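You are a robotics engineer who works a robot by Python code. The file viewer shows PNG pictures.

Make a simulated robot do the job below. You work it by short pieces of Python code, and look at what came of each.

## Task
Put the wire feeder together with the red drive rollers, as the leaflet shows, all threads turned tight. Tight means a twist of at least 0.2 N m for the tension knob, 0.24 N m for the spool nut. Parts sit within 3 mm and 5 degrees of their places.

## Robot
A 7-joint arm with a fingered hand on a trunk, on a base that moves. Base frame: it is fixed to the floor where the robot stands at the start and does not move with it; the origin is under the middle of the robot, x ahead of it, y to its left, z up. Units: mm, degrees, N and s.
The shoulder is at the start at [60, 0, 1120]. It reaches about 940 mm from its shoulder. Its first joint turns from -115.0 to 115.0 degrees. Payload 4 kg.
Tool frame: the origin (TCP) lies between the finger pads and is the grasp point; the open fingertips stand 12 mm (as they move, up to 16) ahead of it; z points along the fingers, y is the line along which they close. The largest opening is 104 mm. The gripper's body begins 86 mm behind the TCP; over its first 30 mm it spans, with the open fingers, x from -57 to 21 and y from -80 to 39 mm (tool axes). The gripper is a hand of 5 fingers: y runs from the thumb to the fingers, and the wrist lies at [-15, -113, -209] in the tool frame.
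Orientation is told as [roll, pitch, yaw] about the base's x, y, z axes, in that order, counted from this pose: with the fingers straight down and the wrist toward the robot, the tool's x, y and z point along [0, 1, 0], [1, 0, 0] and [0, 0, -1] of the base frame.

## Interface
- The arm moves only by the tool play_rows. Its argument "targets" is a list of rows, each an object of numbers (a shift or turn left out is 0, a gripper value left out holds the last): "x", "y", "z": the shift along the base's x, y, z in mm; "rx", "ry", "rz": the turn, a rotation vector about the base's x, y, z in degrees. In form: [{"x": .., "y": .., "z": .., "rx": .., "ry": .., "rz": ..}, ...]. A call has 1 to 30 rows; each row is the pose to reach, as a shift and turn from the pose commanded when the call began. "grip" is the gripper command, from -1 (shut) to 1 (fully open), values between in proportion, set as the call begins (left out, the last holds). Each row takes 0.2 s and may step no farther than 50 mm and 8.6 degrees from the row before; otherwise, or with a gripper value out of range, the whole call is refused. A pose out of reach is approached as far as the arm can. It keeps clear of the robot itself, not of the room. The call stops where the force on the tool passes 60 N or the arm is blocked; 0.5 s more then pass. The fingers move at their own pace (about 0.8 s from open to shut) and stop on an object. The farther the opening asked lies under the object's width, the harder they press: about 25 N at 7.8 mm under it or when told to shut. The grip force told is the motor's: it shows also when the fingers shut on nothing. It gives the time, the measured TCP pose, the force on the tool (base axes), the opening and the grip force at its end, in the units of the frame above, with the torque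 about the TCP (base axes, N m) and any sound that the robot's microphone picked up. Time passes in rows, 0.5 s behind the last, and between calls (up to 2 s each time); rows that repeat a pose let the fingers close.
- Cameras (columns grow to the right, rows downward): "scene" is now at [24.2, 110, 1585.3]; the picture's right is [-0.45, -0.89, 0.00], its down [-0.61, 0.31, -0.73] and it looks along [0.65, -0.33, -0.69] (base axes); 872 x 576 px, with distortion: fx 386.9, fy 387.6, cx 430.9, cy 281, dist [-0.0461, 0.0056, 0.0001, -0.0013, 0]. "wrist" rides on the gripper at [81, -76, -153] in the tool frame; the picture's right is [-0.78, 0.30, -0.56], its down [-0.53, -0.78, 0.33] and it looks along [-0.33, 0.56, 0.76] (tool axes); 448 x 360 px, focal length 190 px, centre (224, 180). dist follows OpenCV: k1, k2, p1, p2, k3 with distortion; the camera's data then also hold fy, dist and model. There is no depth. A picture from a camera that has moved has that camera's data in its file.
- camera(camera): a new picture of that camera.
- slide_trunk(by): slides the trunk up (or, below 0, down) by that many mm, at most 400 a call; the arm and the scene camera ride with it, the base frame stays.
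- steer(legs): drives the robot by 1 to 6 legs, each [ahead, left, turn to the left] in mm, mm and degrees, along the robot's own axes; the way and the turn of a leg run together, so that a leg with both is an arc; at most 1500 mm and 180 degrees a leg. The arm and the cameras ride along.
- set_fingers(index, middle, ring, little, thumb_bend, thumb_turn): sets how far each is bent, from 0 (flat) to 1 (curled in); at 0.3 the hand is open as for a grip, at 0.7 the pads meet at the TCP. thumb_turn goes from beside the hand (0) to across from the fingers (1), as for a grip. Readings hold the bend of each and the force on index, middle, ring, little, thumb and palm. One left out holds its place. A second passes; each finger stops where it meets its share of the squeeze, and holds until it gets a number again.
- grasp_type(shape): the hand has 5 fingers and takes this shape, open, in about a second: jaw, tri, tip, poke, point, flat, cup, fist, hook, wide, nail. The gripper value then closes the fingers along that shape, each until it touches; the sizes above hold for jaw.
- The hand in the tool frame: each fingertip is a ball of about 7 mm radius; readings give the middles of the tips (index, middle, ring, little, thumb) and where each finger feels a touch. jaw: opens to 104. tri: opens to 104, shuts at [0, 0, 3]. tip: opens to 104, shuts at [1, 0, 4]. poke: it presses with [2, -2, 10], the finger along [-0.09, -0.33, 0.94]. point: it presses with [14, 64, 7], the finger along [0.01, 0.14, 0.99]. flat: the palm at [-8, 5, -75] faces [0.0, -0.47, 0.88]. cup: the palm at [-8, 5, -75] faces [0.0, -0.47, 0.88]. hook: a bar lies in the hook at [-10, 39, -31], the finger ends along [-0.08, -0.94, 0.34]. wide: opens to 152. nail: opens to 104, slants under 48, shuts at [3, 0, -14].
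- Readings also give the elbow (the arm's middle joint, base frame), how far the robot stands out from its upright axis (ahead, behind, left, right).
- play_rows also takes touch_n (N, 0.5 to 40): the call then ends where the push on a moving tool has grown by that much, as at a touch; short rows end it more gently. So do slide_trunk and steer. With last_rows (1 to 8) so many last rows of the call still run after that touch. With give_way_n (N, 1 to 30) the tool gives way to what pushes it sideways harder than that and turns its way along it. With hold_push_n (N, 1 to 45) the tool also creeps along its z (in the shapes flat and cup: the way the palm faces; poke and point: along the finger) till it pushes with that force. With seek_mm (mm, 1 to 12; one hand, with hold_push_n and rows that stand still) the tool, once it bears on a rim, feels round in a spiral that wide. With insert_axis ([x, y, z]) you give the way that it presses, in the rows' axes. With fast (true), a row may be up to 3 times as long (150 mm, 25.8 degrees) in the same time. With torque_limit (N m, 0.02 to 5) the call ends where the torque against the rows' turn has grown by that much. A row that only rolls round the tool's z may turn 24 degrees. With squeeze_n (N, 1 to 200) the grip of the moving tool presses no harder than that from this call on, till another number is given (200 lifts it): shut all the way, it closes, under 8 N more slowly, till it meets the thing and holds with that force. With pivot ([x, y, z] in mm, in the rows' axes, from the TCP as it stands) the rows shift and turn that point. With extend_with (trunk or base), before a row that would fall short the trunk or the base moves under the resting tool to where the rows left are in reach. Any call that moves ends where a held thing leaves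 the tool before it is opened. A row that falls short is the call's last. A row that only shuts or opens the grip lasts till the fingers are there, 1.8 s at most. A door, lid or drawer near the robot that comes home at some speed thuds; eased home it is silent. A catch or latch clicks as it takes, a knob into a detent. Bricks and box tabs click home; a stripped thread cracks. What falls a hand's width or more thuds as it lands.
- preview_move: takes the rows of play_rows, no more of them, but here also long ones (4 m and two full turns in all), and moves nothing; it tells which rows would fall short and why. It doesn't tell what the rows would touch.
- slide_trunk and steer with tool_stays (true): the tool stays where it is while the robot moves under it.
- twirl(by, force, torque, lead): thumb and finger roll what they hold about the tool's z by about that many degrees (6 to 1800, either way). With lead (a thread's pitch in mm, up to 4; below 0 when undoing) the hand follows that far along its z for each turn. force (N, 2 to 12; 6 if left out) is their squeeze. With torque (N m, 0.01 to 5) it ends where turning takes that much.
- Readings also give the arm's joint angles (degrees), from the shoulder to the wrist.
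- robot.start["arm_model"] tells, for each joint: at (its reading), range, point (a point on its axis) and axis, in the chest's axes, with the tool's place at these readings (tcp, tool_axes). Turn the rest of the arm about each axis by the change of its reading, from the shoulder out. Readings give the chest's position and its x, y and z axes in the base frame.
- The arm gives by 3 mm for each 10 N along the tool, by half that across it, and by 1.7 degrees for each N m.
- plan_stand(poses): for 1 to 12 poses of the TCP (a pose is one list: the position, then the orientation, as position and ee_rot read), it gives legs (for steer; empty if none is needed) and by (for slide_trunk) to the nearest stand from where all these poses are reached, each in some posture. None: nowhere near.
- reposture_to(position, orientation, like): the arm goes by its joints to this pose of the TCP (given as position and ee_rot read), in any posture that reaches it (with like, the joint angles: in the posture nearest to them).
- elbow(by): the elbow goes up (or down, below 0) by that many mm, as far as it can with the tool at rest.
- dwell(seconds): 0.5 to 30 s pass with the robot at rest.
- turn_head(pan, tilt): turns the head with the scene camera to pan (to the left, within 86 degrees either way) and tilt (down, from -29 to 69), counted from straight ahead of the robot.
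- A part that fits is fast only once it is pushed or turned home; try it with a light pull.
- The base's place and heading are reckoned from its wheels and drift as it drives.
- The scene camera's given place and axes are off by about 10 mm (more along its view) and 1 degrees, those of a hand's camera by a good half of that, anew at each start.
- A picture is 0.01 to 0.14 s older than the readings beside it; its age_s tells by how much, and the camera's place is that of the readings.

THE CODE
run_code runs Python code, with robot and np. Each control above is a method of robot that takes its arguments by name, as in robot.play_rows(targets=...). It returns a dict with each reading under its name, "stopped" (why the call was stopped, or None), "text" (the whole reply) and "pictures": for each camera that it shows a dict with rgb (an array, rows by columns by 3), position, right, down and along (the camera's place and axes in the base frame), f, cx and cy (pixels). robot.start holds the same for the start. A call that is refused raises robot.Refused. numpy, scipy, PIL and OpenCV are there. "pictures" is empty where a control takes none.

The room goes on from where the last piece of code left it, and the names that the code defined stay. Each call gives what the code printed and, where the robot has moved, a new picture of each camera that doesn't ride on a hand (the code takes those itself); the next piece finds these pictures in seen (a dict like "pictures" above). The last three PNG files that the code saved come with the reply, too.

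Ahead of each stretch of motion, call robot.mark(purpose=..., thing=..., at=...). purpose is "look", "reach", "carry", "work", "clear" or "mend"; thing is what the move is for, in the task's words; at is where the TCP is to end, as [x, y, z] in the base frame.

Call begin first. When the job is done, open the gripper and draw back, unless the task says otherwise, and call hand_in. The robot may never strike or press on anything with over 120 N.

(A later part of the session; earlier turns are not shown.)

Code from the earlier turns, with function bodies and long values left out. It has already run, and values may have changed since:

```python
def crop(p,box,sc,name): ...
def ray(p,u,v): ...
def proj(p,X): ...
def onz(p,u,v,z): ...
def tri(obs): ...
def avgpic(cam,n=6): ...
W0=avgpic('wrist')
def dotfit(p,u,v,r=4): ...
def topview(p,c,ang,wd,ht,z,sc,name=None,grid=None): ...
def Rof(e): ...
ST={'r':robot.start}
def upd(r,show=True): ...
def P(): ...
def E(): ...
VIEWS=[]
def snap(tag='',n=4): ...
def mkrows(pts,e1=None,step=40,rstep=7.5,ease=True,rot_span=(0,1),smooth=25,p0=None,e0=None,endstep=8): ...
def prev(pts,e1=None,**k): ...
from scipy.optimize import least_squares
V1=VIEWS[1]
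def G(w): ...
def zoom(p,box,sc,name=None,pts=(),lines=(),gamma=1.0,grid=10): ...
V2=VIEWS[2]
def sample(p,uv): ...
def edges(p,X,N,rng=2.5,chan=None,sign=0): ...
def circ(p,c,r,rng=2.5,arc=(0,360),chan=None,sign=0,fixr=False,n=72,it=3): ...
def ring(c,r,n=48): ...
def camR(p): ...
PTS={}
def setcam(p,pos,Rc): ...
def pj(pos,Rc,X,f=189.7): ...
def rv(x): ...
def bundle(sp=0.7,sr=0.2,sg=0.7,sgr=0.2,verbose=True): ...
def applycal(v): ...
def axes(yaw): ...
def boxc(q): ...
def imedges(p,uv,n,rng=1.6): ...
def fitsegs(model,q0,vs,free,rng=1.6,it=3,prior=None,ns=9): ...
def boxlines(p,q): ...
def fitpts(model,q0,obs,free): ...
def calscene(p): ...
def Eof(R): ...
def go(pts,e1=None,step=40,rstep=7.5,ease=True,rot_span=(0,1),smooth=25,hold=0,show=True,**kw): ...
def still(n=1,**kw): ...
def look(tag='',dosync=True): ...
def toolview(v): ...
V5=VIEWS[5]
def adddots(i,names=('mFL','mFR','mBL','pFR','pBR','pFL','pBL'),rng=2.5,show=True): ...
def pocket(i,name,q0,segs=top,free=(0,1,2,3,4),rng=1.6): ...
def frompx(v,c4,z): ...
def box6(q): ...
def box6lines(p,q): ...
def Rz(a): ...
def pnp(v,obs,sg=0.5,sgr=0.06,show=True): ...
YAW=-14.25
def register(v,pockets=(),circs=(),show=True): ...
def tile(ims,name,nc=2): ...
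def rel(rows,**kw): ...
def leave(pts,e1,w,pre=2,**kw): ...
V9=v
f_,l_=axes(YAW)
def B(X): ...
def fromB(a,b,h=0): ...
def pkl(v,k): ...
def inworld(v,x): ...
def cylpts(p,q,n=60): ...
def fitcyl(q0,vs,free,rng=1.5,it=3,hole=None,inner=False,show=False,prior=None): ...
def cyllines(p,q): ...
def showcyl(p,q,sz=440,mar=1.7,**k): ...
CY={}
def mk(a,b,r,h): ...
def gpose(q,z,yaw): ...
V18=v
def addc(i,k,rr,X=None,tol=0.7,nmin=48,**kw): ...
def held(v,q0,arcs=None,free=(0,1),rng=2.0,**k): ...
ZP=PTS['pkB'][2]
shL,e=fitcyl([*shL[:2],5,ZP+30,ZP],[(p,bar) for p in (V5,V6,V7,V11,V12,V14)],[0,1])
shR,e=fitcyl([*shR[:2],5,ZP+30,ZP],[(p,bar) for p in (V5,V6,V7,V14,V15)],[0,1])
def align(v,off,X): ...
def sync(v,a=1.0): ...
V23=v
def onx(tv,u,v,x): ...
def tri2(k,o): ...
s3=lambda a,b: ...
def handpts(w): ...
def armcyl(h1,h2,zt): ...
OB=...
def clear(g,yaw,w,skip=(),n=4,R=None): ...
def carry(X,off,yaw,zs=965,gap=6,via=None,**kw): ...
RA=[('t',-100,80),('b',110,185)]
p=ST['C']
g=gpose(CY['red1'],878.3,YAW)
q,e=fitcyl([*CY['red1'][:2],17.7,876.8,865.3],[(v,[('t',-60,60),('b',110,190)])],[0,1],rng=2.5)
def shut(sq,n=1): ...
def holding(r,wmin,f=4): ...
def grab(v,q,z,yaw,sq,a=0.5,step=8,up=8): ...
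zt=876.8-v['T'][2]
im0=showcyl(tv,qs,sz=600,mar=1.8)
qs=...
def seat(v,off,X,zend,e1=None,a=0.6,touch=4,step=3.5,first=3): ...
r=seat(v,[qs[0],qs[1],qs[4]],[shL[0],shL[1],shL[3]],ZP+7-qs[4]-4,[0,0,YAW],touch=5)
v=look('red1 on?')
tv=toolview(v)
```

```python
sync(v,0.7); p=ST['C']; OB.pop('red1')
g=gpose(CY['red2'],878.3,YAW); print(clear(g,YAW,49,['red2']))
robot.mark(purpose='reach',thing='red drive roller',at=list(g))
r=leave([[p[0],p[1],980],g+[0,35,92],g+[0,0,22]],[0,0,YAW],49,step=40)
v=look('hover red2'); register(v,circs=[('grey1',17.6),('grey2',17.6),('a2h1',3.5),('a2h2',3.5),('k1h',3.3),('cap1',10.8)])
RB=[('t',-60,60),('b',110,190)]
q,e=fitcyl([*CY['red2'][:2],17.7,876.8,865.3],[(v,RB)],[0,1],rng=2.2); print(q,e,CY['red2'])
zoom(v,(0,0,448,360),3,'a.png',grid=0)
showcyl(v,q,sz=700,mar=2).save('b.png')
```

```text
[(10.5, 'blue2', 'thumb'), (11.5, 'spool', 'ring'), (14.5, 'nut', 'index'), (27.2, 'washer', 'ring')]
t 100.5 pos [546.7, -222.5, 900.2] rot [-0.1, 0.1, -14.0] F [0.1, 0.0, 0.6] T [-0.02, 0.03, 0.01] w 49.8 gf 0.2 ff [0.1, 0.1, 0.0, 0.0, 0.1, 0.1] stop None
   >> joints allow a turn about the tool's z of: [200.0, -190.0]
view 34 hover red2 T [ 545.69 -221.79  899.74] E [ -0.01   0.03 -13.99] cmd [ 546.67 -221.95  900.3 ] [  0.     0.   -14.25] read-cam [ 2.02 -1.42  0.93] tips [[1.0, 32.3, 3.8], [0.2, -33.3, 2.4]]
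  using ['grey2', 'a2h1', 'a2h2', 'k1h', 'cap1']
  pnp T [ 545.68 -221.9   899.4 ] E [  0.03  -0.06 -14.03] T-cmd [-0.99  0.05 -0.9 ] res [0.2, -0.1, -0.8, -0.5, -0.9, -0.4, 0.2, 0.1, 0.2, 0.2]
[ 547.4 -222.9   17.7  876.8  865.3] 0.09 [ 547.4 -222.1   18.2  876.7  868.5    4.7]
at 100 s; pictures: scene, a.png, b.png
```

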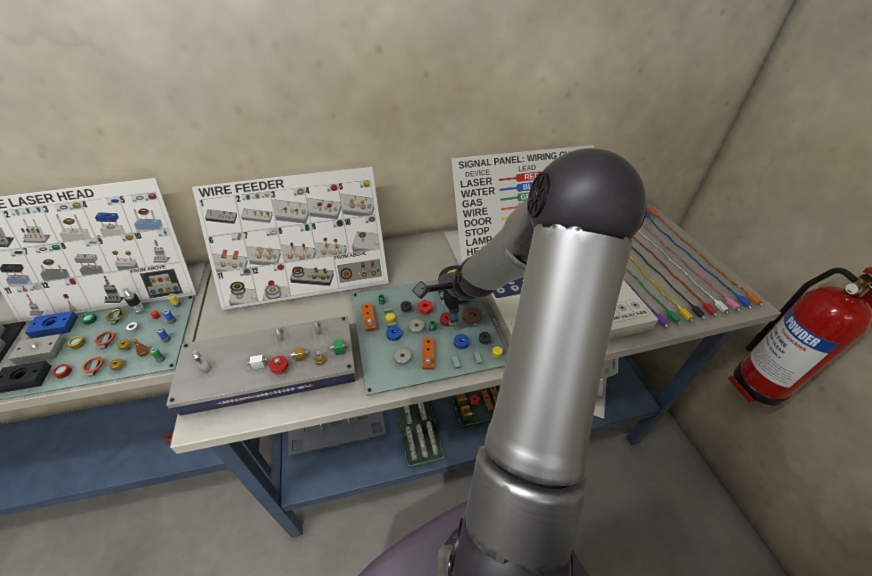

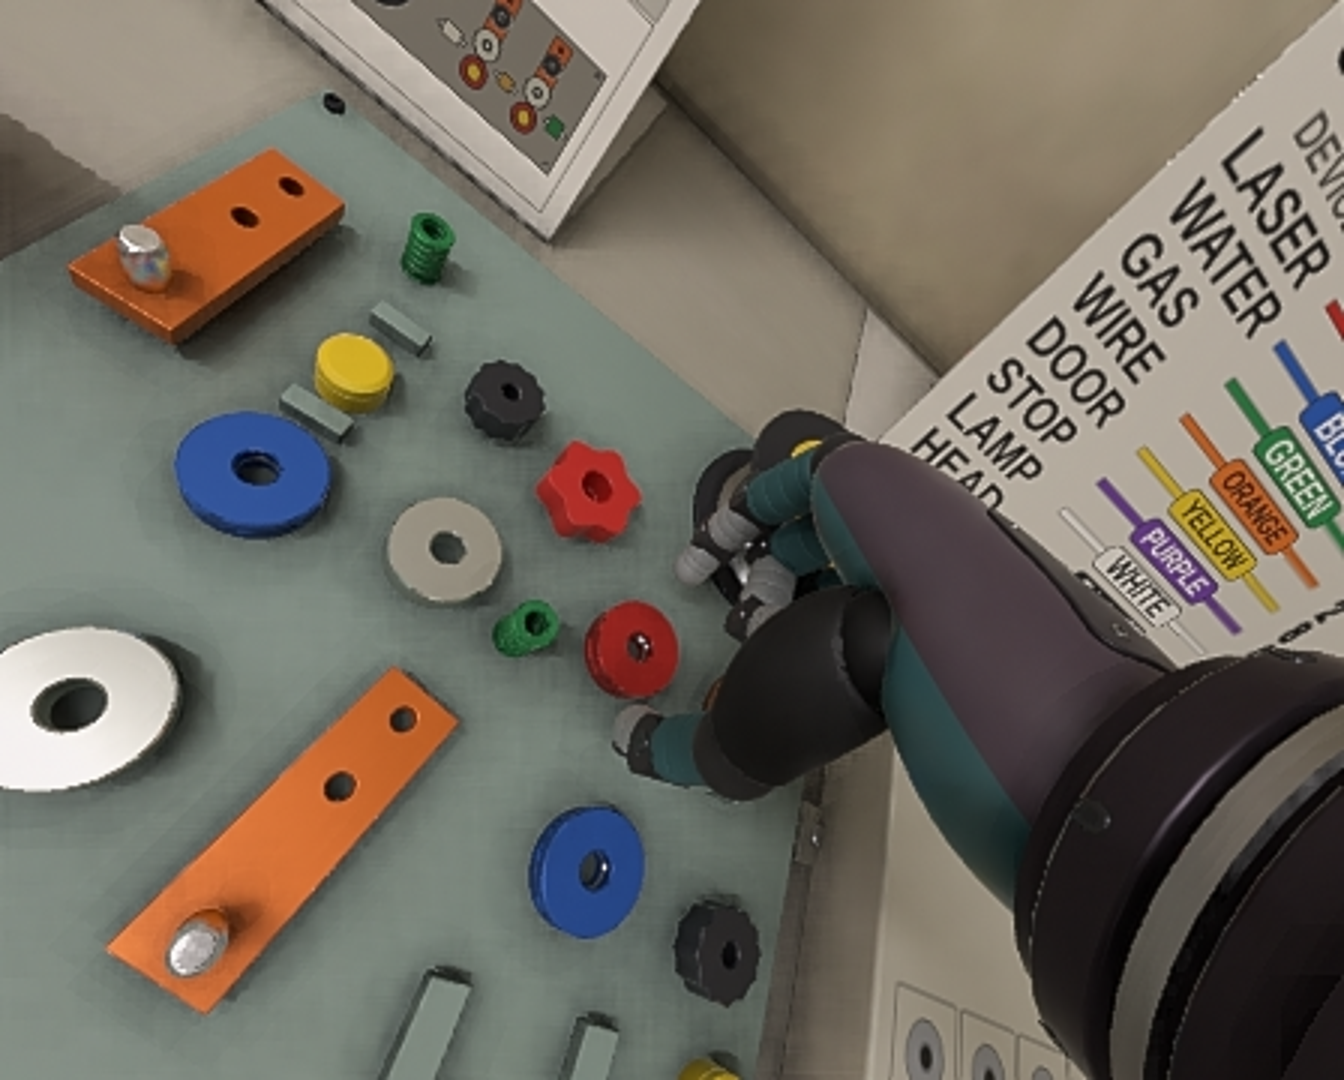

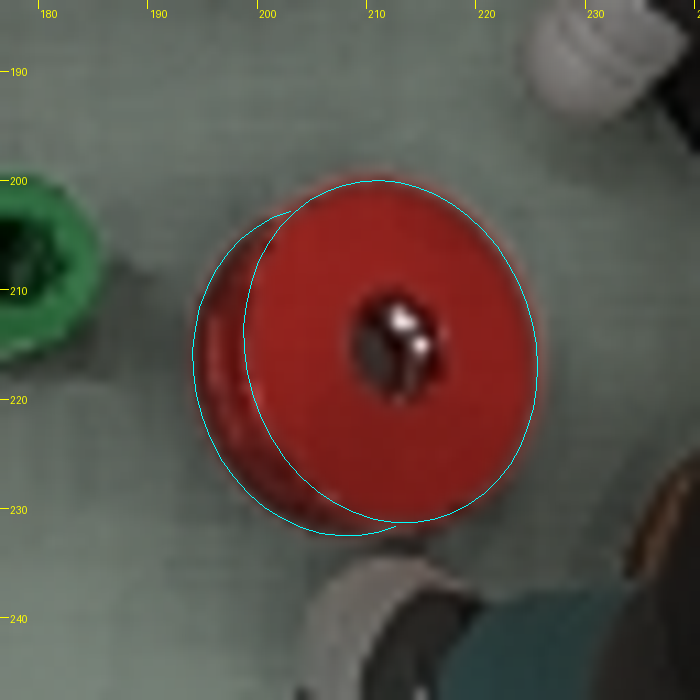

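```python
V34=v
r=grab(v,q,878.3,YAW,14)
v=look('red2 held'); register(v,circs=[('grey2',17.6),('k1h',3.3),('cap1',10.8),('a1h1',3.3),('a1h2',3.3)]); tv=toolview(v); zt=876.8-v['T'][2]; V35=v
qs=held(v,[0.6,0,17.7,zt,zt-11.6],RA)
im0=showcyl(tv,qs,sz=600,mar=1.8)
if holding(r,25):
    robot.mark(purpose='carry',thing='red drive roller',at=[shR[0],shR[1],ZP+21])
    r=carry([shR[0],shR[1],shR[3]],[qs[0],qs[1],qs[4]],YAW,zs=965)
    v=look('red2 over shaft'); register(v)
    qs=held(v,qs,RA)
    tv=toolview(v); print('ring-shaft',inworld(v,[qs[0],qs[1],qs[4]])-[shR[0],shR[1],shR[3]])
    tile([im0,zoom(v,(190,185,250,240),11,lines=cyllines(tv,qs)+cyllines(v,shR))],'b.png')
else: im0.save('b.png')
```

```text
t 101.7 pos [547.7, -223.4, 877.7] rot [-0.1, 0.1, -14.1] F [1.1, -0.2, 1.6] T [-0.01, 0.02, -0.04] w 49.8 gf 0.0 ff [0.2, 0.1, 0.0, 0.0, 0.1, 0.1] stop None
   >> joints allow a turn about the tool's z of: [200.0, -190.0]
t 102.9 pos [547.6, -223.3, 877.8] rot [-0.1, 0.0, -14.1] F [0.0, -0.1, 1.1] T [0.0, -0.07, 0.0] w 31.3 gf 13.6 ff [7.7, 0.0, 0.1, 0.1, 6.7, 0.0] stop None
   >> mean force: [0.19, -0.18, 0.85] | touch: [[0.9, 19.3, 5.0], -, -, -, [0.8, -17.3, 2.8]] | joints allow a turn about the tool's z of: [200.0, -190.0]
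view 35 red2 held T [ 546.62 -223.41  877.28] E [ -0.06  -0.06 -14.07] cmd [ 546.61 -222.67  878.3 ] [  0.     0.   -14.25] read-cam [1.95 0.23 1.04] tips [[1.3, 23.0, 2.8], [1.2, -23.3, 2.9]]
  using ['grey2', 'k1h', 'cap1', 'a1h1', 'a1h2']
  pnp T [ 546.44 -223.17  877.31] E [ -0.01  -0.13 -14.02] T-cmd [-0.17 -0.5  -0.99] res [0.1, -0.1, 0.1, 0.1, -0.1, 0.0, -0.1, -0.1, -0.0, -0.0]
  in hand [  0.6   0.5  17.7  -0.5 -12.1] 0.31
t 106.9 pos [542.3, 82.0, 956.6] rot [-0.1, 0.1, -14.1] F [-0.7, 0.4, -0.1] T [0.03, 0.01, 0.0] w 30.8 gf 13.7 ff [13.2, 0.1, 0.1, 0.0, 13.3, 0.0] stop None
   >> touch: [[0.3, 17.9, 4.1], -, -, -, [1.0, -16.9, 3.3]] | joints allow a turn about the tool's z of: [170.0, -230.0]
view 36 red2 over shaft T [541.52  81.71 956.09] E [ -0.02   0.04 -14.06] cmd [540.83  82.8  956.96] [  0.     0.   -14.25] read-cam [1.56 0.57 1.01] tips [[0.9, 22.6, 4.2], [0.2, -22.6, 3.6]]
  using ['mFL', 'pFR']
  pnp T [541.06  82.16 955.38] E [  0.06  -0.01 -14.03] T-cmd [ 0.23 -0.64 -1.57] res [-0.1, 0.0, -0.1, -0.0]
  in hand [  0.7   0.9  17.7  -0.5 -12.1] 0.29
ring-shaft [ 0.4 -0.2  4.4]
at 107 s; pictures: scene, b.png
```

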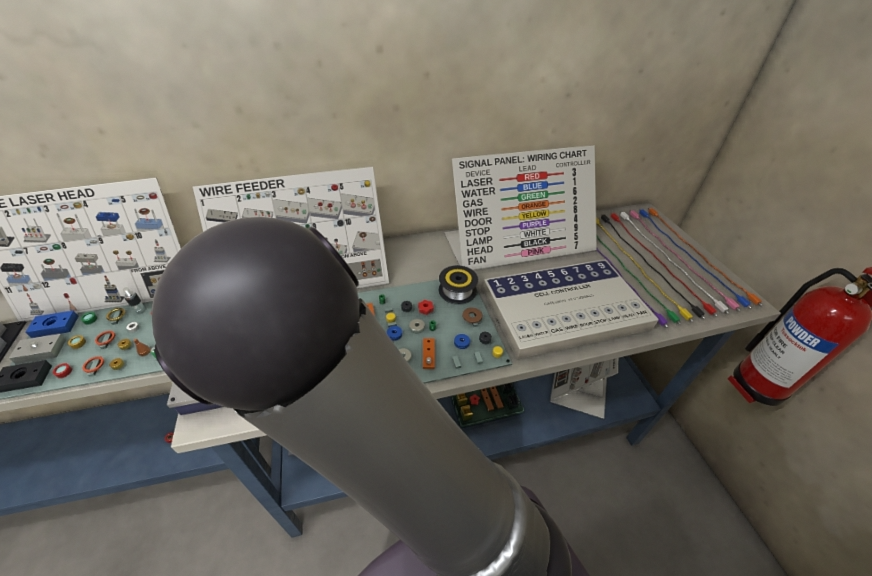

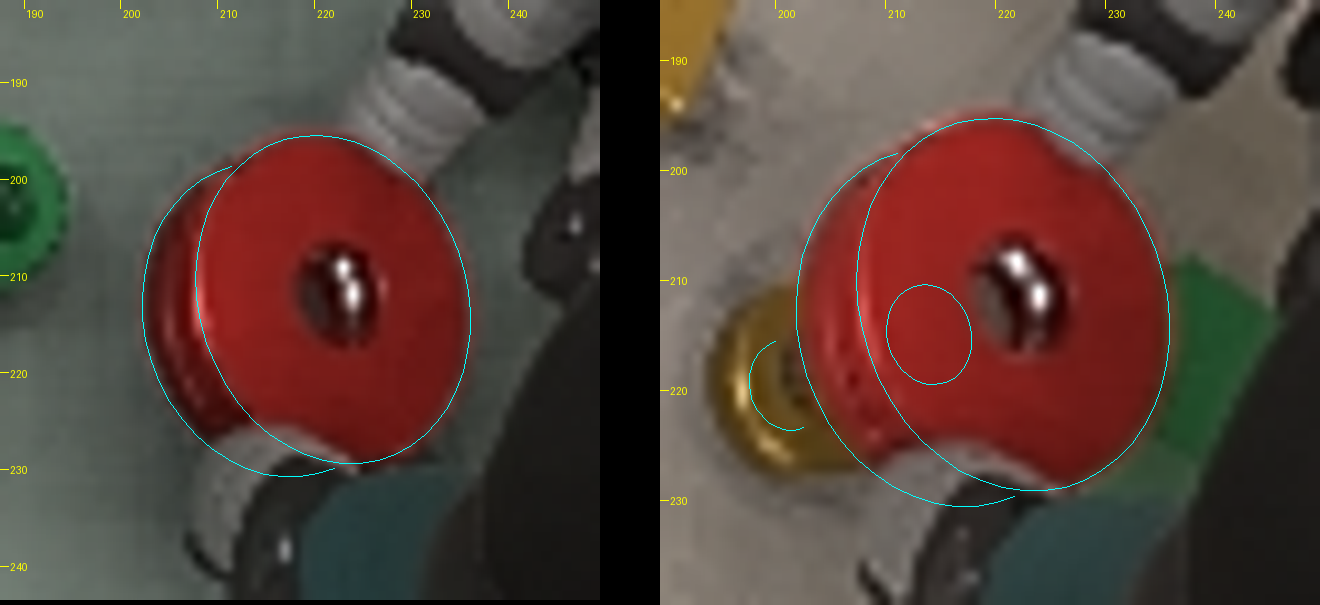

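```python
qs[:2]=[1.0,0.8]
robot.mark(purpose='work',thing='red drive roller',at=[shR[0],shR[1],ZP+8-qs[4]])
r=seat(v,[qs[0],qs[1],qs[4]],[shR[0],shR[1],shR[3]],ZP+8-qs[4]-4,[0,0,YAW],touch=5,first=2)
v=look('red2 on?'); register(v); tv=toolview(v); V37=v
print('bottom above plate',inworld(v,[qs[0],qs[1],qs[4]])[2]-ZP)
zoom(v,(0,0,448,360),3,'b.png',grid=0)
ims=[]
for k,vs in {'cap1':[V1,V9,V34,V35],'cap2':[W0,V1,V5]}.items():
    X=PTS[k]
    q,e=fitcyl([X[0],X[1],11,X[2],865],vs,range(5)); print(k,q,e); CY[k]=q
    ims+=[showcyl(p,q,sz=330,mar=1.5) for p in vs]
ims.append(zoom(V18,(0,105,45,150),7.3))
tile(ims,'a.png',4)
```

```text
t 109.6 pos [540.7, 84.0, 930.4] rot [-0.1, 0.1, -14.1] F [-1.1, 0.5, 1.8] T [-0.01, 0.02, 0.01] w 29.6 gf 14.0 ff [12.8, 0.0, 0.1, 0.0, 14.1, 0.1] stop stopped in row 9: the force on the tool changed by as much as was asked; the commanded pose now lies on the row's line, as far along as the tool got
   >> touch: [[-1.0, 17.3, 3.7], -, -, -, [-0.2, -17.1, 3.5]] | joints allow a turn about the tool's z of: [180.0, -230.0] | stopped in row 9: the force on the tool changed by as much as was asked; the commanded pose now lies on the row's line, as far along as the tool got
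view 37 red2 on? T [540.53  83.   929.85] E [ -0.07   0.07 -14.09] cmd [540.7  84.  930.4] [ -0.1   0.1 -14.1] read-cam [0.34 2.   1.09] tips [[-1.0, 21.0, 3.9], [0.2, -22.6, 3.6]]
  using ['mFL', 'mBL']
  pnp T [541.14  83.15 929.06] E [  0.01   0.04 -14.04] T-cmd [ 0.44 -0.85 -1.34] res [-0.1, -0.1, -0.3, -0.3]
bottom above plate 8.105704731296328
cap1 [ 612.9 -102.2   10.9  879.2  865.3] 0.2
cap2 [ 410.4 -271.5   10.   881.3  864.8] 0.21
at 110 s; pictures: scene, b.png, a.png
```

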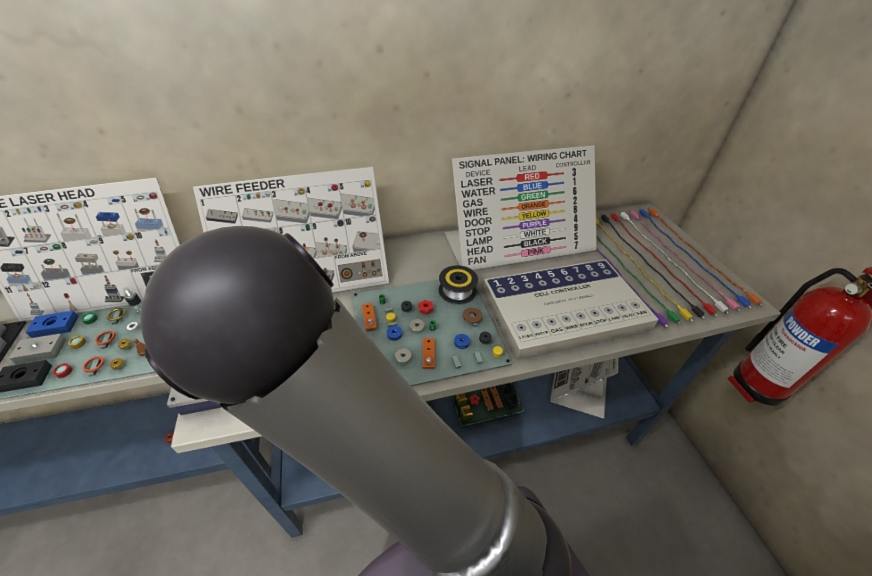

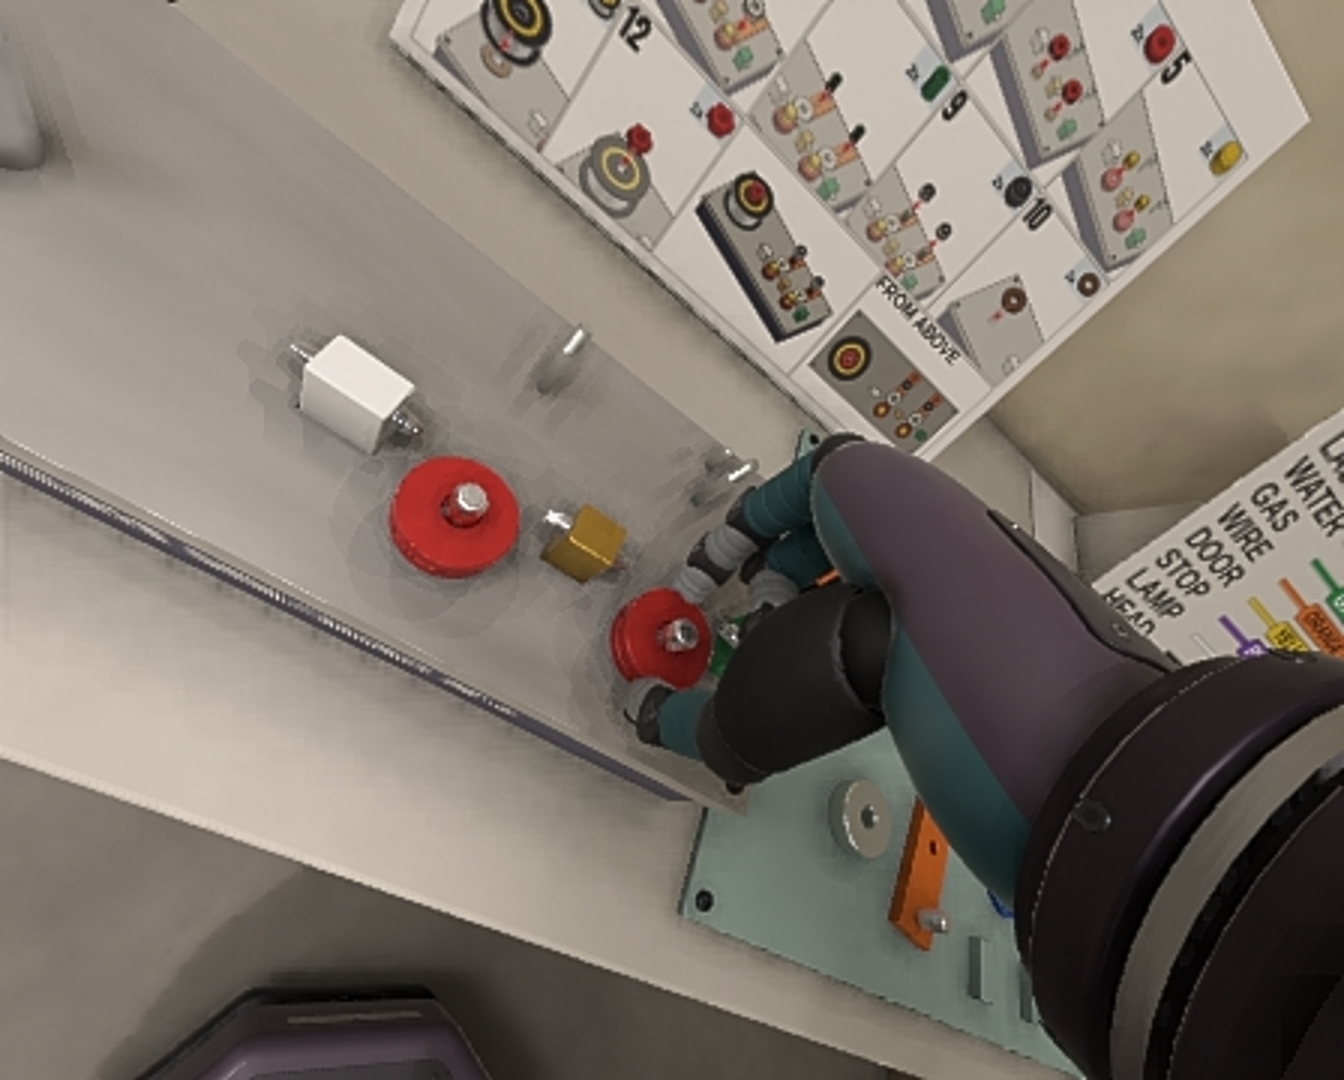

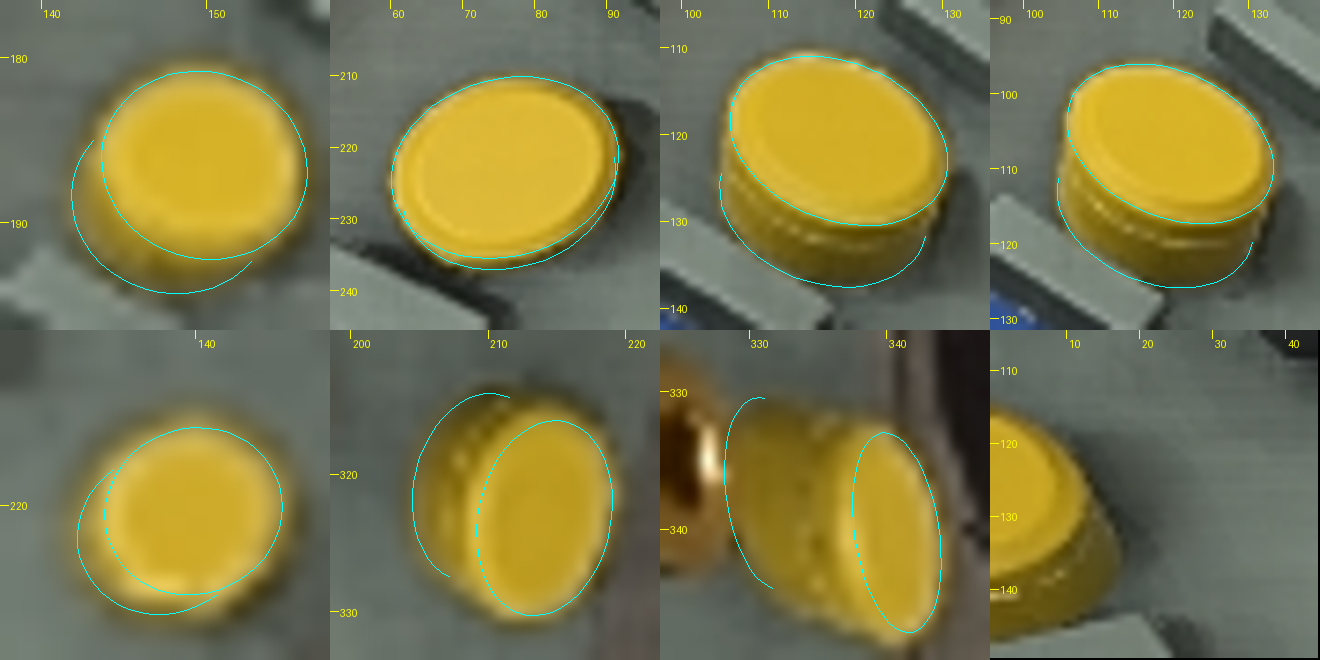

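```python
Xc=tri2('boxBL',[(V18,*s3(617,158)),(V23,*s3(548,130)),(W0,499/2.5-.5,447/2.5-.5)])
Xc2=onz(W0,372/2.5-.5,594/2.5-.5,Xc[2]); print(Xc2)
d=(Xc-Xc2)/np.linalg.norm(Xc-Xc2)
OB['ctrl']=[(*(Xc2+d*s-l_*15)[:2],15,Xc[2]+4) for s in np.arange(10,np.linalg.norm(Xc-Xc2),10)]
OB.pop('red2')
ribs=[]
for k,uvs in {'r1':[(V2,420,729),(V9,301,594),(V34,401,324)],'r2':[(V2,338,871),(V9,177,728),(V34,316,407)]}.items():
    c=tri2(k,[(p,*s3(a,b)) for p,a,b in uvs]); ribs+=[(*(c+l_*s)[:2],5,c[2]) for s in (-6,0,6)]
OB['ribs']=ribs
for k in ('cap1','cap2'):
    for y in (-104,-90,-74,-60,-45,-30,-14,15,30,45,60,76): print(k,y,clear(gpose(CY[k],878.8,y),y,34,[k],3))
```

```text
boxBL [ 600.5 -357.6  899.4] [1.1, 2.2, 3.0]
[ 380.2 -306.5  899.4]
r1 [ 642.  -108.6  871.7] [0.3, 0.4, 0.1]
r2 [595.5 -96.9 872.8] [0.2, 0.2, 0.3]
cap1 -104 [(-1.3, 'arm1', 'thumb'), (2.4, 'k1', 'index'), (12.7, 'ribs', 'thumb')]
cap1 -90 [(-1.9, 'k1', 'index'), (-0.6, 'arm1', 'thumb'), (8.3, 'ribs', 'thumb')]
cap1 -74 [(-3.2, 'k1', 'index'), (2.2, 'arm1', 'thumb'), (3.0, 'ribs', 'thumb')]
cap1 -60 [(-1.4, 'ribs', 'thumb'), (-0.3, 'k1', 'index'), (6.1, 'arm1', 'thumb')]
cap1 -45 [(-4.6, 'ribs', 'thumb'), (1.5, 'blue1', 'thumb'), (6.1, 'k1', 'index')]
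cap1 -30 [(-4.9, 'ribs', 'thumb'), (-3.2, 'blue1', 'thumb'), (13.7, 'k1', 'index')]
cap1 -14 [(-5.4, 'blue1', 'thumb'), (-4.6, 'ribs', 'thumb'), (10.0, 'spr1', 'index')]
cap1 15 [(-3.9, 'ribs', 'thumb'), (0.3, 'blue1', 'thumb'), (13.3, 'arm1', 'index')]
cap1 30 [(-0.2, 'ribs', 'thumb'), (6.6, 'blue1', 'thumb'), (7.5, 'arm1', 'index')]
cap1 45 [(3.9, 'arm1', 'index'), (4.5, 'ribs', 'thumb'), (11.7, 'grey2', 'thumb')]
cap1 60 [(1.6, 'arm1', 'index'), (9.2, 'ribs', 'thumb'), (10.1, 'k1', 'thumb')]
cap1 76 [(1.0, 'arm1', 'index'), (1.9, 'k1', 'thumb'), (12.5, 'ribs', 'index')]
cap2 -104 [(-9.3, 'ctrl', 'index'), (18.7, 'k2', 'thumb'), (34.9, 'blue2', 'thumb')]
cap2 -90 [(-9.0, 'ctrl', 'index'), (24.5, 'k2', 'thumb'), (41.5, 'blue2', 'thumb')]
cap2 -74 [(-6.7, 'ctrl', 'index'), (23.6, 'k2', 'index'), (50.0, 'blue2', 'thumb')]
cap2 -60 [(0.4, 'ctrl', 'index'), (17.3, 'k2', 'index'), (57.2, 'blue2', 'thumb')]
cap2 -45 [(7.0, 'ctrl', 'ring'), (9.7, 'k2', 'index'), (58.1, 'washer', 'index')]
cap2 -30 [(2.0, 'k2', 'index'), (8.6, 'ctrl', 'ring'), (50.2, 'washer', 'index')]
cap2 -14 [(-4.9, 'k2', 'index'), (9.8, 'ctrl', 'little'), (44.0, 'blue2', 'index')]
cap2 15 [(-7.4, 'k2', 'index'), (11.5, 'ctrl', 'little'), (28.8, 'blue2', 'index')]
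cap2 30 [(-2.3, 'k2', 'index'), (8.5, 'ctrl', 'thumb'), (24.9, 'blue2', 'index')]
cap2 45 [(0.9, 'ctrl', 'thumb'), (5.0, 'k2', 'index'), (25.1, 'blue2', 'index')]
cap2 60 [(-3.2, 'ctrl', 'thumb'), (12.6, 'k2', 'index'), (29.2, 'blue2', 'index')]
cap2 76 [(-4.6, 'ctrl', 'thumb'), (17.7, 'k2', 'middle'), (36.7, 'blue2', 'index')]
at 110 s; pictures: none, as the robot has not moved
```

```python
YC=48; print(clear(gpose(CY['cap1'],879.5,YC),YC,31,['cap1']))
sync(V37,0.7); p=ST['C']
g=gpose(CY['cap1'],879.5,YC)
robot.mark(purpose='reach',thing='yellow cap',at=list(g))
r=leave([[p[0],p[1],980],g+[-12,30,92],g+[0,0,26]],[0,0,YC],45,step=32,rot_span=(0.16,0.92))
print(r['joint angles'])
v=look('hover cap1'); register(v,circs=[('grey2',17.6),('a1h1',3.4),('a1h2',3.4),('k1h',3.3),('blue1',17.6)])
q,e=fitcyl(CY['cap1'],[(v,[('t',-80,80),('b',110,230)])],[0,1],rng=2.2); print(q,e,CY['cap1'])
zoom(v,(0,0,448,360),3,'a.png',grid=0)
showcyl(v,q,sz=700,mar=3).save('b.png')
```

```text
[(4.6, 'arm1', 'index'), (4.7, 'ribs', 'thumb'), (13.6, 'grey2', 'thumb'), (14.9, 'blue1', 'thumb')]
t 115.0 pos [612.5, -104.7, 906.8] rot [0.0, 0.2, 47.9] F [-0.1, -0.4, -0.9] T [0.02, 0.0, 0.0] w 46.2 gf 0.0 ff [0.0, 0.0, 0.1, 0.0, 0.0, 0.0] stop None
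   >> joints allow a turn about the tool's z of: [240.0, -130.0]
[51.1, 59.3, 47.1, 82.9, -6.5, 36.5, -69.5]
view 38 hover cap1 T [ 611.97 -104.06  906.34] E [-0.    0.17 47.87] cmd [ 612.34 -102.81  905.5 ] [ 0.  0. 48.] read-cam [ 1.05 -1.27  0.92] tips [[0.1, 29.6, 4.2], [0.4, -30.2, 2.3]]
  using ['pFR', 'pBR', 'grey2', 'a1h2', 'blue1']
  pnp T [ 611.37 -105.05  905.16] E [-0.05  0.21 47.84] T-cmd [-0.97 -2.24 -0.34] res [-0.1, 0.2, 0.2, 0.2, -0.0, -0.1, -0.0, -0.0, -0.1, 0.2]
[ 612.7 -102.3   10.9  879.2  865.3] 0.23 [ 612.9 -102.2   10.9  879.2  865.3]
at 115 s; pictures: scene, a.png, b.png
```

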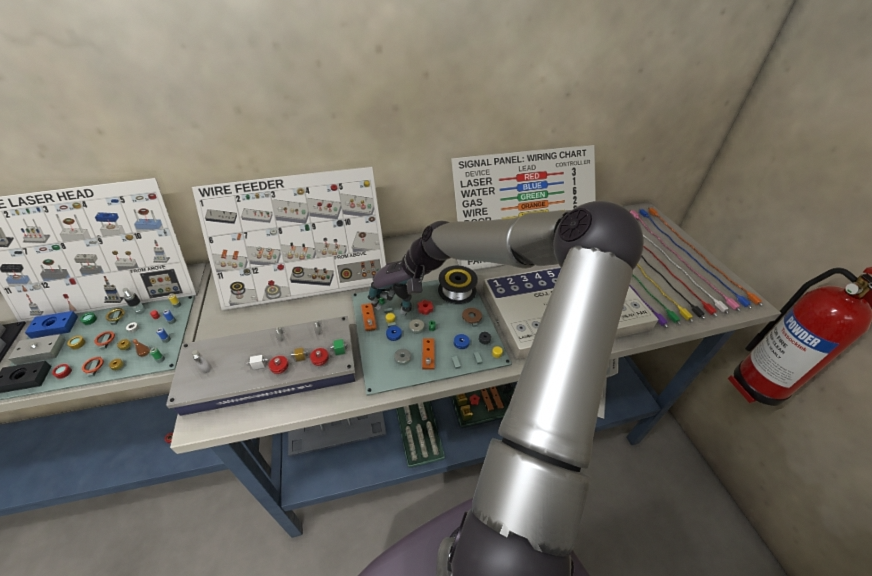

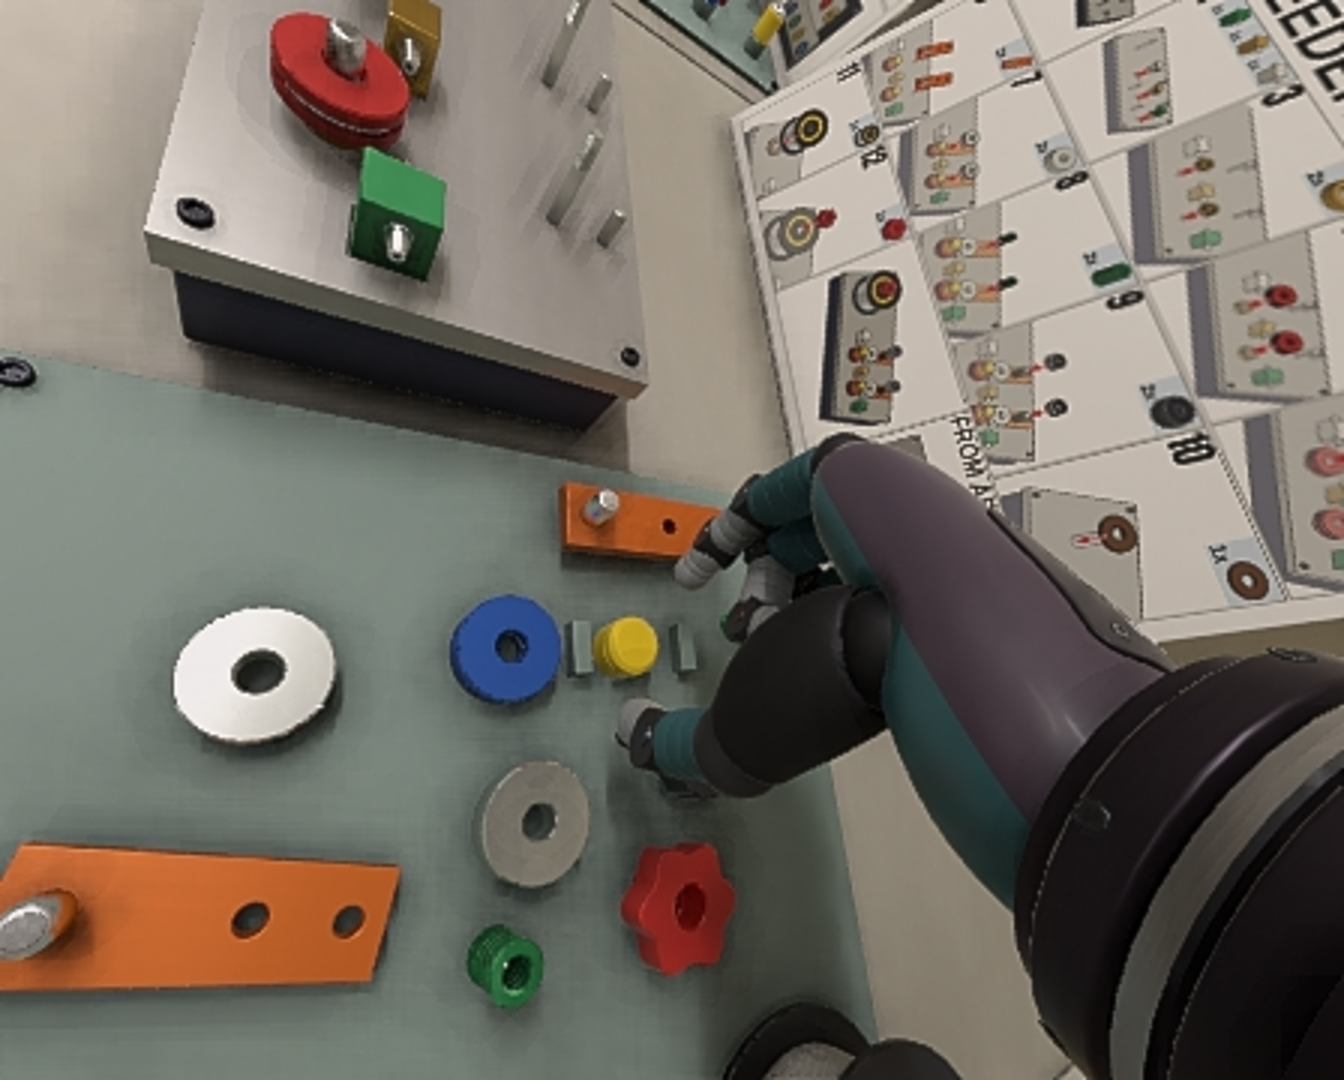

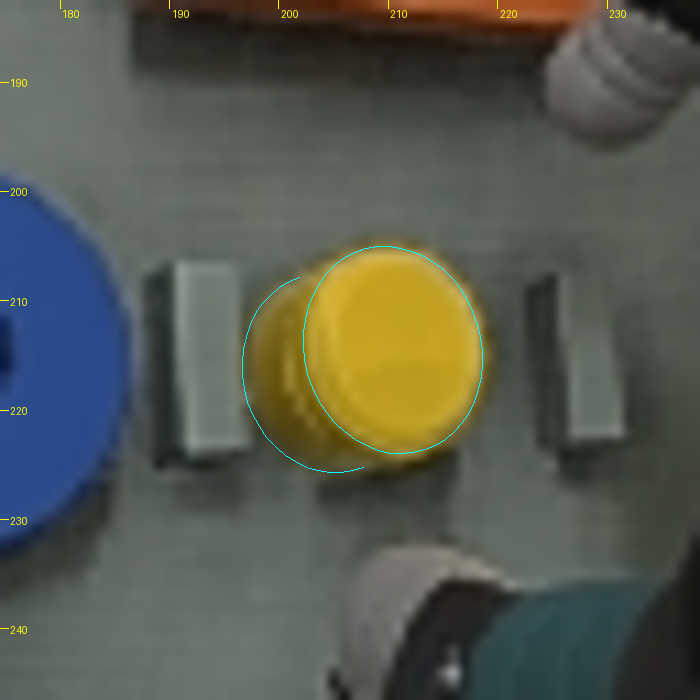

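```python
V38=v
sync(v,0.6); g=gpose(q,879.3,YC)
go([g+[0,0,15],g],[0,0,YC],step=7,grip=G(31))
r=shut(18)
v=look('cap1 held'); register(v,circs=[('grey2',17.6),('a1h2',3.4),('blue1',17.6)]); tv=toolview(v); zt=879.3-v['T'][2]; V39=v
CA=[('t',-100,80),('b',110,185)]
qs=held(v,[0.6,0,10.9,zt,zt-14.1],CA)
im0=showcyl(tv,qs,sz=600,mar=2.2)
if holding(r,10):
    robot.mark(purpose='carry',thing='yellow cap',at=[shL[0],shL[1],ZP+34])
    r=carry([shL[0],shL[1],shL[3]],[qs[0],qs[1],qs[4]],YAW,zs=975)
    v=look('cap1 over shaft'); register(v)
    qs=held(v,qs,CA)
    tv=toolview(v); print('ring-shaft',inworld(v,[qs[0],qs[1],qs[4]])-[shL[0],shL[1],shL[3]])
    tile([im0,zoom(v,(190,185,250,240),11,lines=cyllines(tv,qs)+cyllines(v,shL))],'b.png')
else: im0.save('b.png')
```

```text
t 116.6 pos [611.8, -102.0, 878.8] rot [0.0, 0.3, 47.9] F [0.2, 0.2, 0.3] T [0.0, 0.03, -0.01] w 28.4 gf 0.0 ff [0.1, 0.0, 0.1, 0.0, 0.0, 0.0] stop None
   >> joints allow a turn about the tool's z of: [240.0, -130.0]
t 118.0 pos [611.8, -102.0, 878.8] rot [0.0, 0.2, 47.9] F [-0.3, -0.1, -0.2] T [0.01, 0.02, -0.01] w 20.5 gf 17.9 ff [15.6, 0.0, 0.0, 0.0, 15.8, 0.1] stop None
   >> mean force: [-0.03, 0.14, 0.09] | touch: [[13.4, 8.6, 2.3], -, -, -, [-2.9, -4.6, 0.4]] | joints allow a turn about the tool's z of: [240.0, -130.0]
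view 39 cap1 held T [ 611.17 -102.55  879.34] E [-0.01  0.18 47.89] cmd [ 612.16 -102.94  879.3 ] [ 0.  0. 48.] read-cam [ 1.25  1.11 -1.07] tips [[15.8, 9.8, 3.3], [-8.0, -8.6, 0.6]]
  using ['pFR', 'grey2', 'blue1']
  pnp T [ 611.39 -103.45  878.76] E [-0.05  0.18 47.89] T-cmd [-0.77 -0.51 -0.54] res [0.0, 0.2, -0.1, -0.2, 0.1, 0.2]
  in hand [  4.3   0.9  10.9   0.5 -13.6] 0.13
t 122.5 pos [558.0, 161.5, 959.9] rot [-0.3, 0.0, -14.4] F [-0.5, -0.3, 0.3] T [0.0, -0.04, -0.01] w 13.5 gf 18.2 ff [17.2, 0.0, 0.0, 0.0, 17.1, 0.1] stop None
   >> touch: [[1.3, 11.1, 3.2], -, -, -, [-0.5, -10.1, 2.8]] | joints allow a turn about the tool's z of: [160.0, -230.0]
view 40 cap1 over shaft T [557.53 162.19 959.35] E [ -0.27  -0.08 -14.42] cmd [556.9 161.1 958.4] [  0.     0.   -14.25] read-cam [ 0.94 -1.37  1.11] tips [[0.6, 14.4, 3.7], [0.1, -14.3, 3.0]]
  using ['mFL', 'pFR', 'pBL']
  pnp T [556.98 162.75 958.74] E [ -0.28  -0.12 -14.41] T-cmd [0.07 1.64 0.34] res [0.0, -0.0, 0.0, -0.0, -0.1, 0.1]
  in hand [  2.4  -1.6  10.9   0.5 -13.6] 0.18
ring-shaft [-2.4 -0.4  6.4]
at 123 s; pictures: scene, b.png
```

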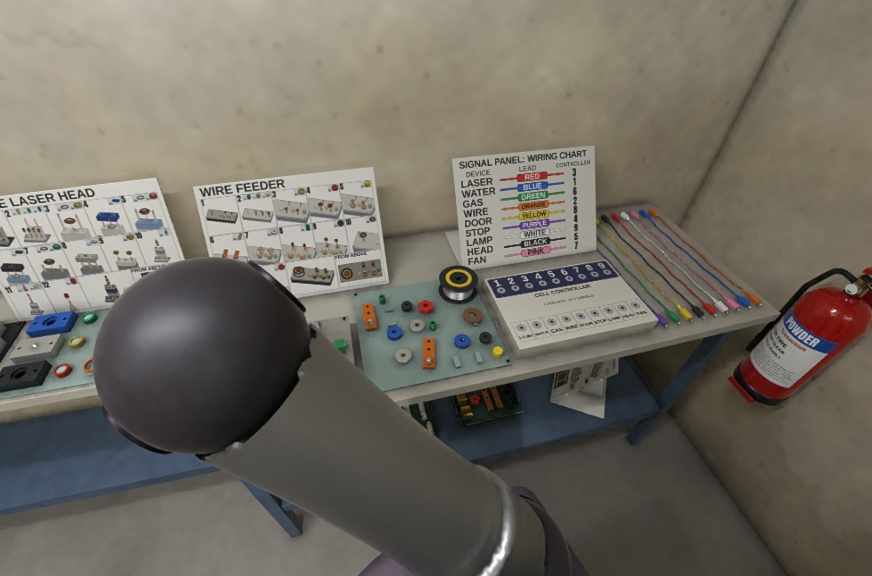

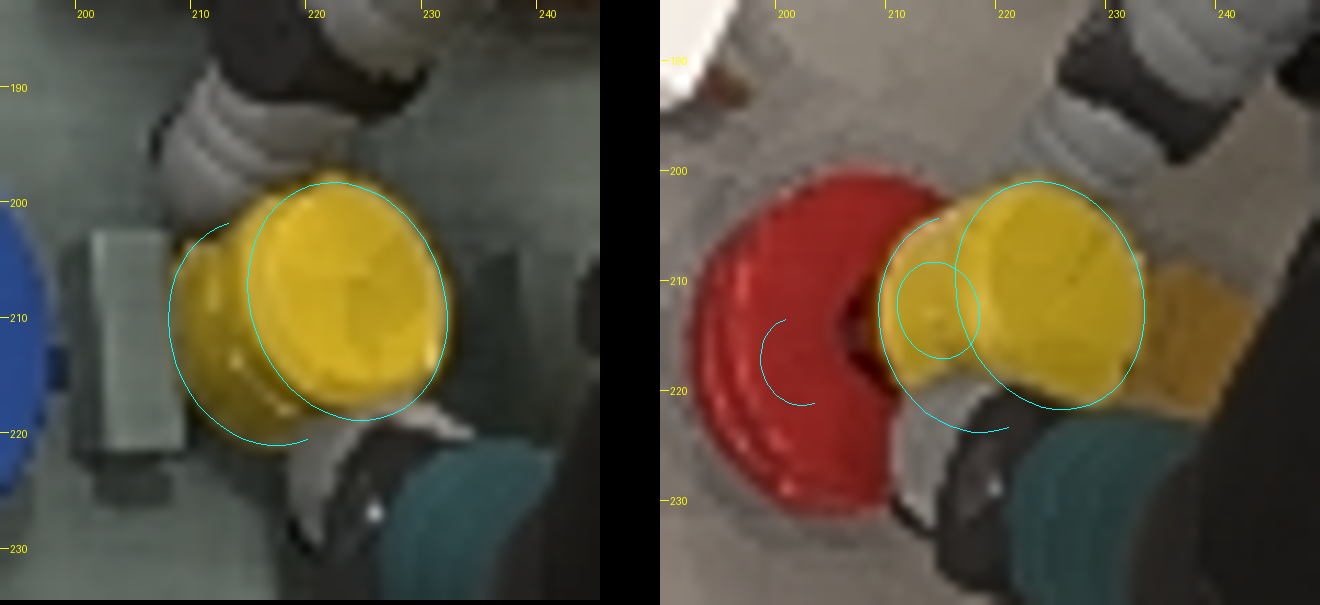

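```python
def tcyl(q,kind,a):
    """q=(x,y,z of reference point on the axis, rx, ry, r, top above ref, height[, rhole])"""
    R=rv([q[3],q[4],0]); r=q[8] if kind=='h' else q[5]; z=q[6]-(q[7] if kind=='b' else 0)
    return np.array(q[:3])+np.stack([r*np.cos(a),r*np.sin(a),z+0*a],1)@R.T
def fittcyl(p,q0,arcs,free,rng=1.6,it=4,prior=None):
    q=np.array(q0,float); free=list(free); a0=cylpts(p,q)
    for k in range(it):
        data=[]
        for kind,s,e in arcs:
            a=a0+np.radians(np.linspace(s,e,max(4,int((e-s)/6))))
            uv=proj(p,tcyl(q,kind,a)); d=proj(p,tcyl(q,kind,a+0.01))-uv; n=np.stack([-d[:,1],d[:,0]],1); n/=np.linalg.norm(n,axis=1)[:,None]
            ee,m=imedges(p,uv,n,rng if k==0 else min(rng,1.2)); data.append((kind,a,n,ee,m>2))
        def res(x):
            qq=q.copy(); qq[free]=x
            o=[(((proj(p,tcyl(qq,kind,a))-ee)*n).sum(1))[ok] for kind,a,n,ee,ok in data]
            if prior: o.append(np.atleast_1d(prior(qq)))
            return np.concatenate(o)
        s=least_squares(res,q[free],loss='soft_l1',f_scale=0.25); q[free]=s.x
    return q,round(float(np.median(np.abs(s.fun))),2)
def tlines(p,q):
    a=np.linspace(0,2*np.pi,49); o=[proj(p,tcyl(q,'t',a)),proj(p,tcyl(q,'b',cylpts(p,q)+np.radians(np.linspace(90,270,25))))]
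    if len(q)>8: o.append(proj(p,tcyl(q,'h',a)))
    return o
def tbot(q): return np.array(q[:3])+rv([q[3],q[4],0])@[0,0,q[6]-q[7]]
V40=v
qt,e=fittcyl(tv,[0.8,-0.3,-3.3,0,0,10.9,6.5,14.1],[('t',-95,85),('b',105,190)],[0,1,3,4,6],prior=lambda q:[(q[0]-0.8)/0.6,(q[1]+0.3)/0.8,q[3]/8,q[4]/8]); print(qt,e,tbot(qt))
tile([zoom(v,(200,190,245,235),14),zoom(v,(200,190,245,235),14,lines=tlines(tv,qt))],'b.png')
print([VIEWS[i]['tips'][[0,4]].tolist() for i in (39,40)])
```

```text
[ 0.9 -0.3 -3.3 -1.5 -1.6 10.9  6.4 14.1] 0.2 [  1.2  -0.5 -11. ]
[[[15.8, 9.8, 3.3], [-8.0, -8.6, 0.6]], [[0.6, 14.4, 3.7], [0.1, -14.3, 3.0]]]
at 123 s; pictures: b.png
```

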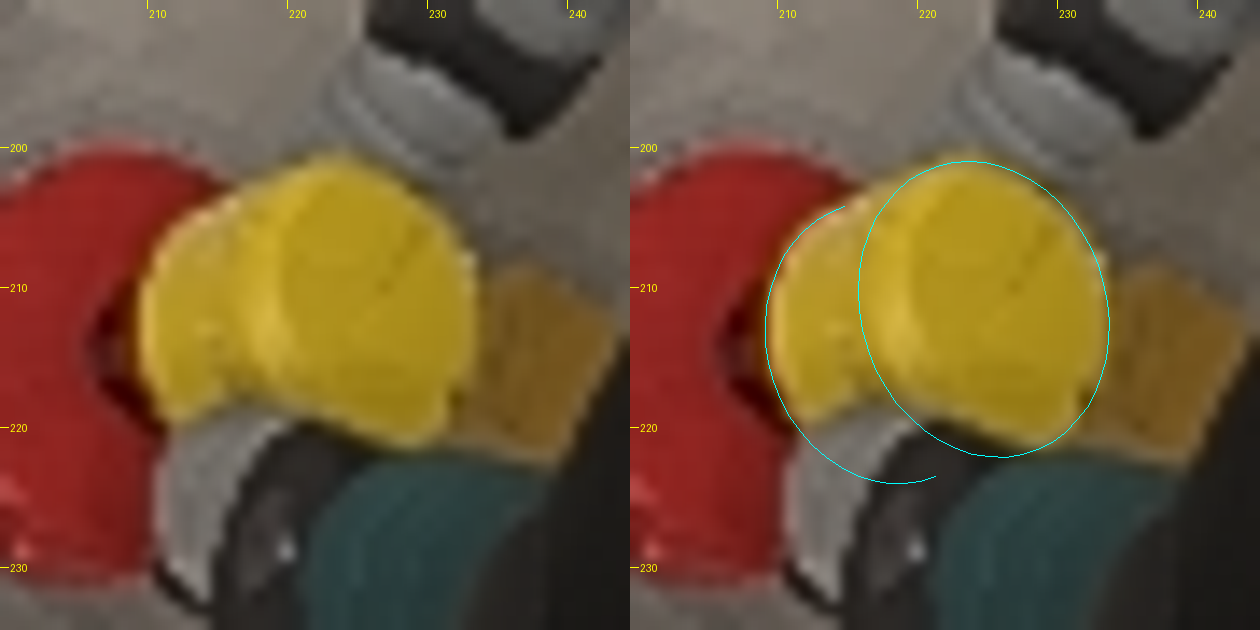

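```python
off=tbot(qt)
robot.mark(purpose='work',thing='yellow cap',at=[shL[0],shL[1],ZP+31])
r=seat(v,off,[shL[0],shL[1],shL[3]],ZP+20-off[2]-3,[0,0,YAW],touch=6,first=3,step=3)
v=look('cap1 on?'); register(v); tv=toolview(v)
print('bottom above plate',inworld(v,off)-[shL[0],shL[1],ZP])
tile([zoom(v,(200,190,245,235),14),zoom(v,(200,190,245,235),14,lines=tlines(tv,qt))],'b.png')
```

```text
t 124.9 pos [560.9, 160.8, 943.1] rot [0.1, -0.1, -14.5] F [-1.8, -0.5, 1.8] T [0.0, 0.01, -0.01] w 13.5 gf 18.3 ff [17.0, 0.1, 0.0, 0.0, 18.2, 0.0] stop stopped in row 8: the force on the tool changed by as much as was asked; the commanded pose now lies on the row's line, as far along as the tool got
   >> touch: [[0.9, 11.3, 4.4], -, -, -, [0.3, -9.6, 3.1]] | joints allow a turn about the tool's z of: [160.0, -230.0] | stopped in row 8: the force on the tool changed by as much as was asked; the commanded pose now lies on the row's line, as far along as the tool got
view 41 cap1 on? T [560.09 160.67 942.72] E [  0.12  -0.09 -14.46] cmd [560.9 160.8 943.1] [  0.1  -0.1 -14.5] read-cam [1.62 0.25 0.75] tips [[0.6, 14.4, 3.7], [1.7, -15.1, 2.9]]
  using ['mFL', 'pBL']
  pnp T [560.18 161.09 941.73] E [  0.17  -0.1  -14.37] T-cmd [-0.72  0.29 -1.37] res [-0.2, -0.4, -0.1, 0.1]
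bottom above plate [-0.1 -0.6 21.9]
at 125 s; pictures: scene, b.png
```

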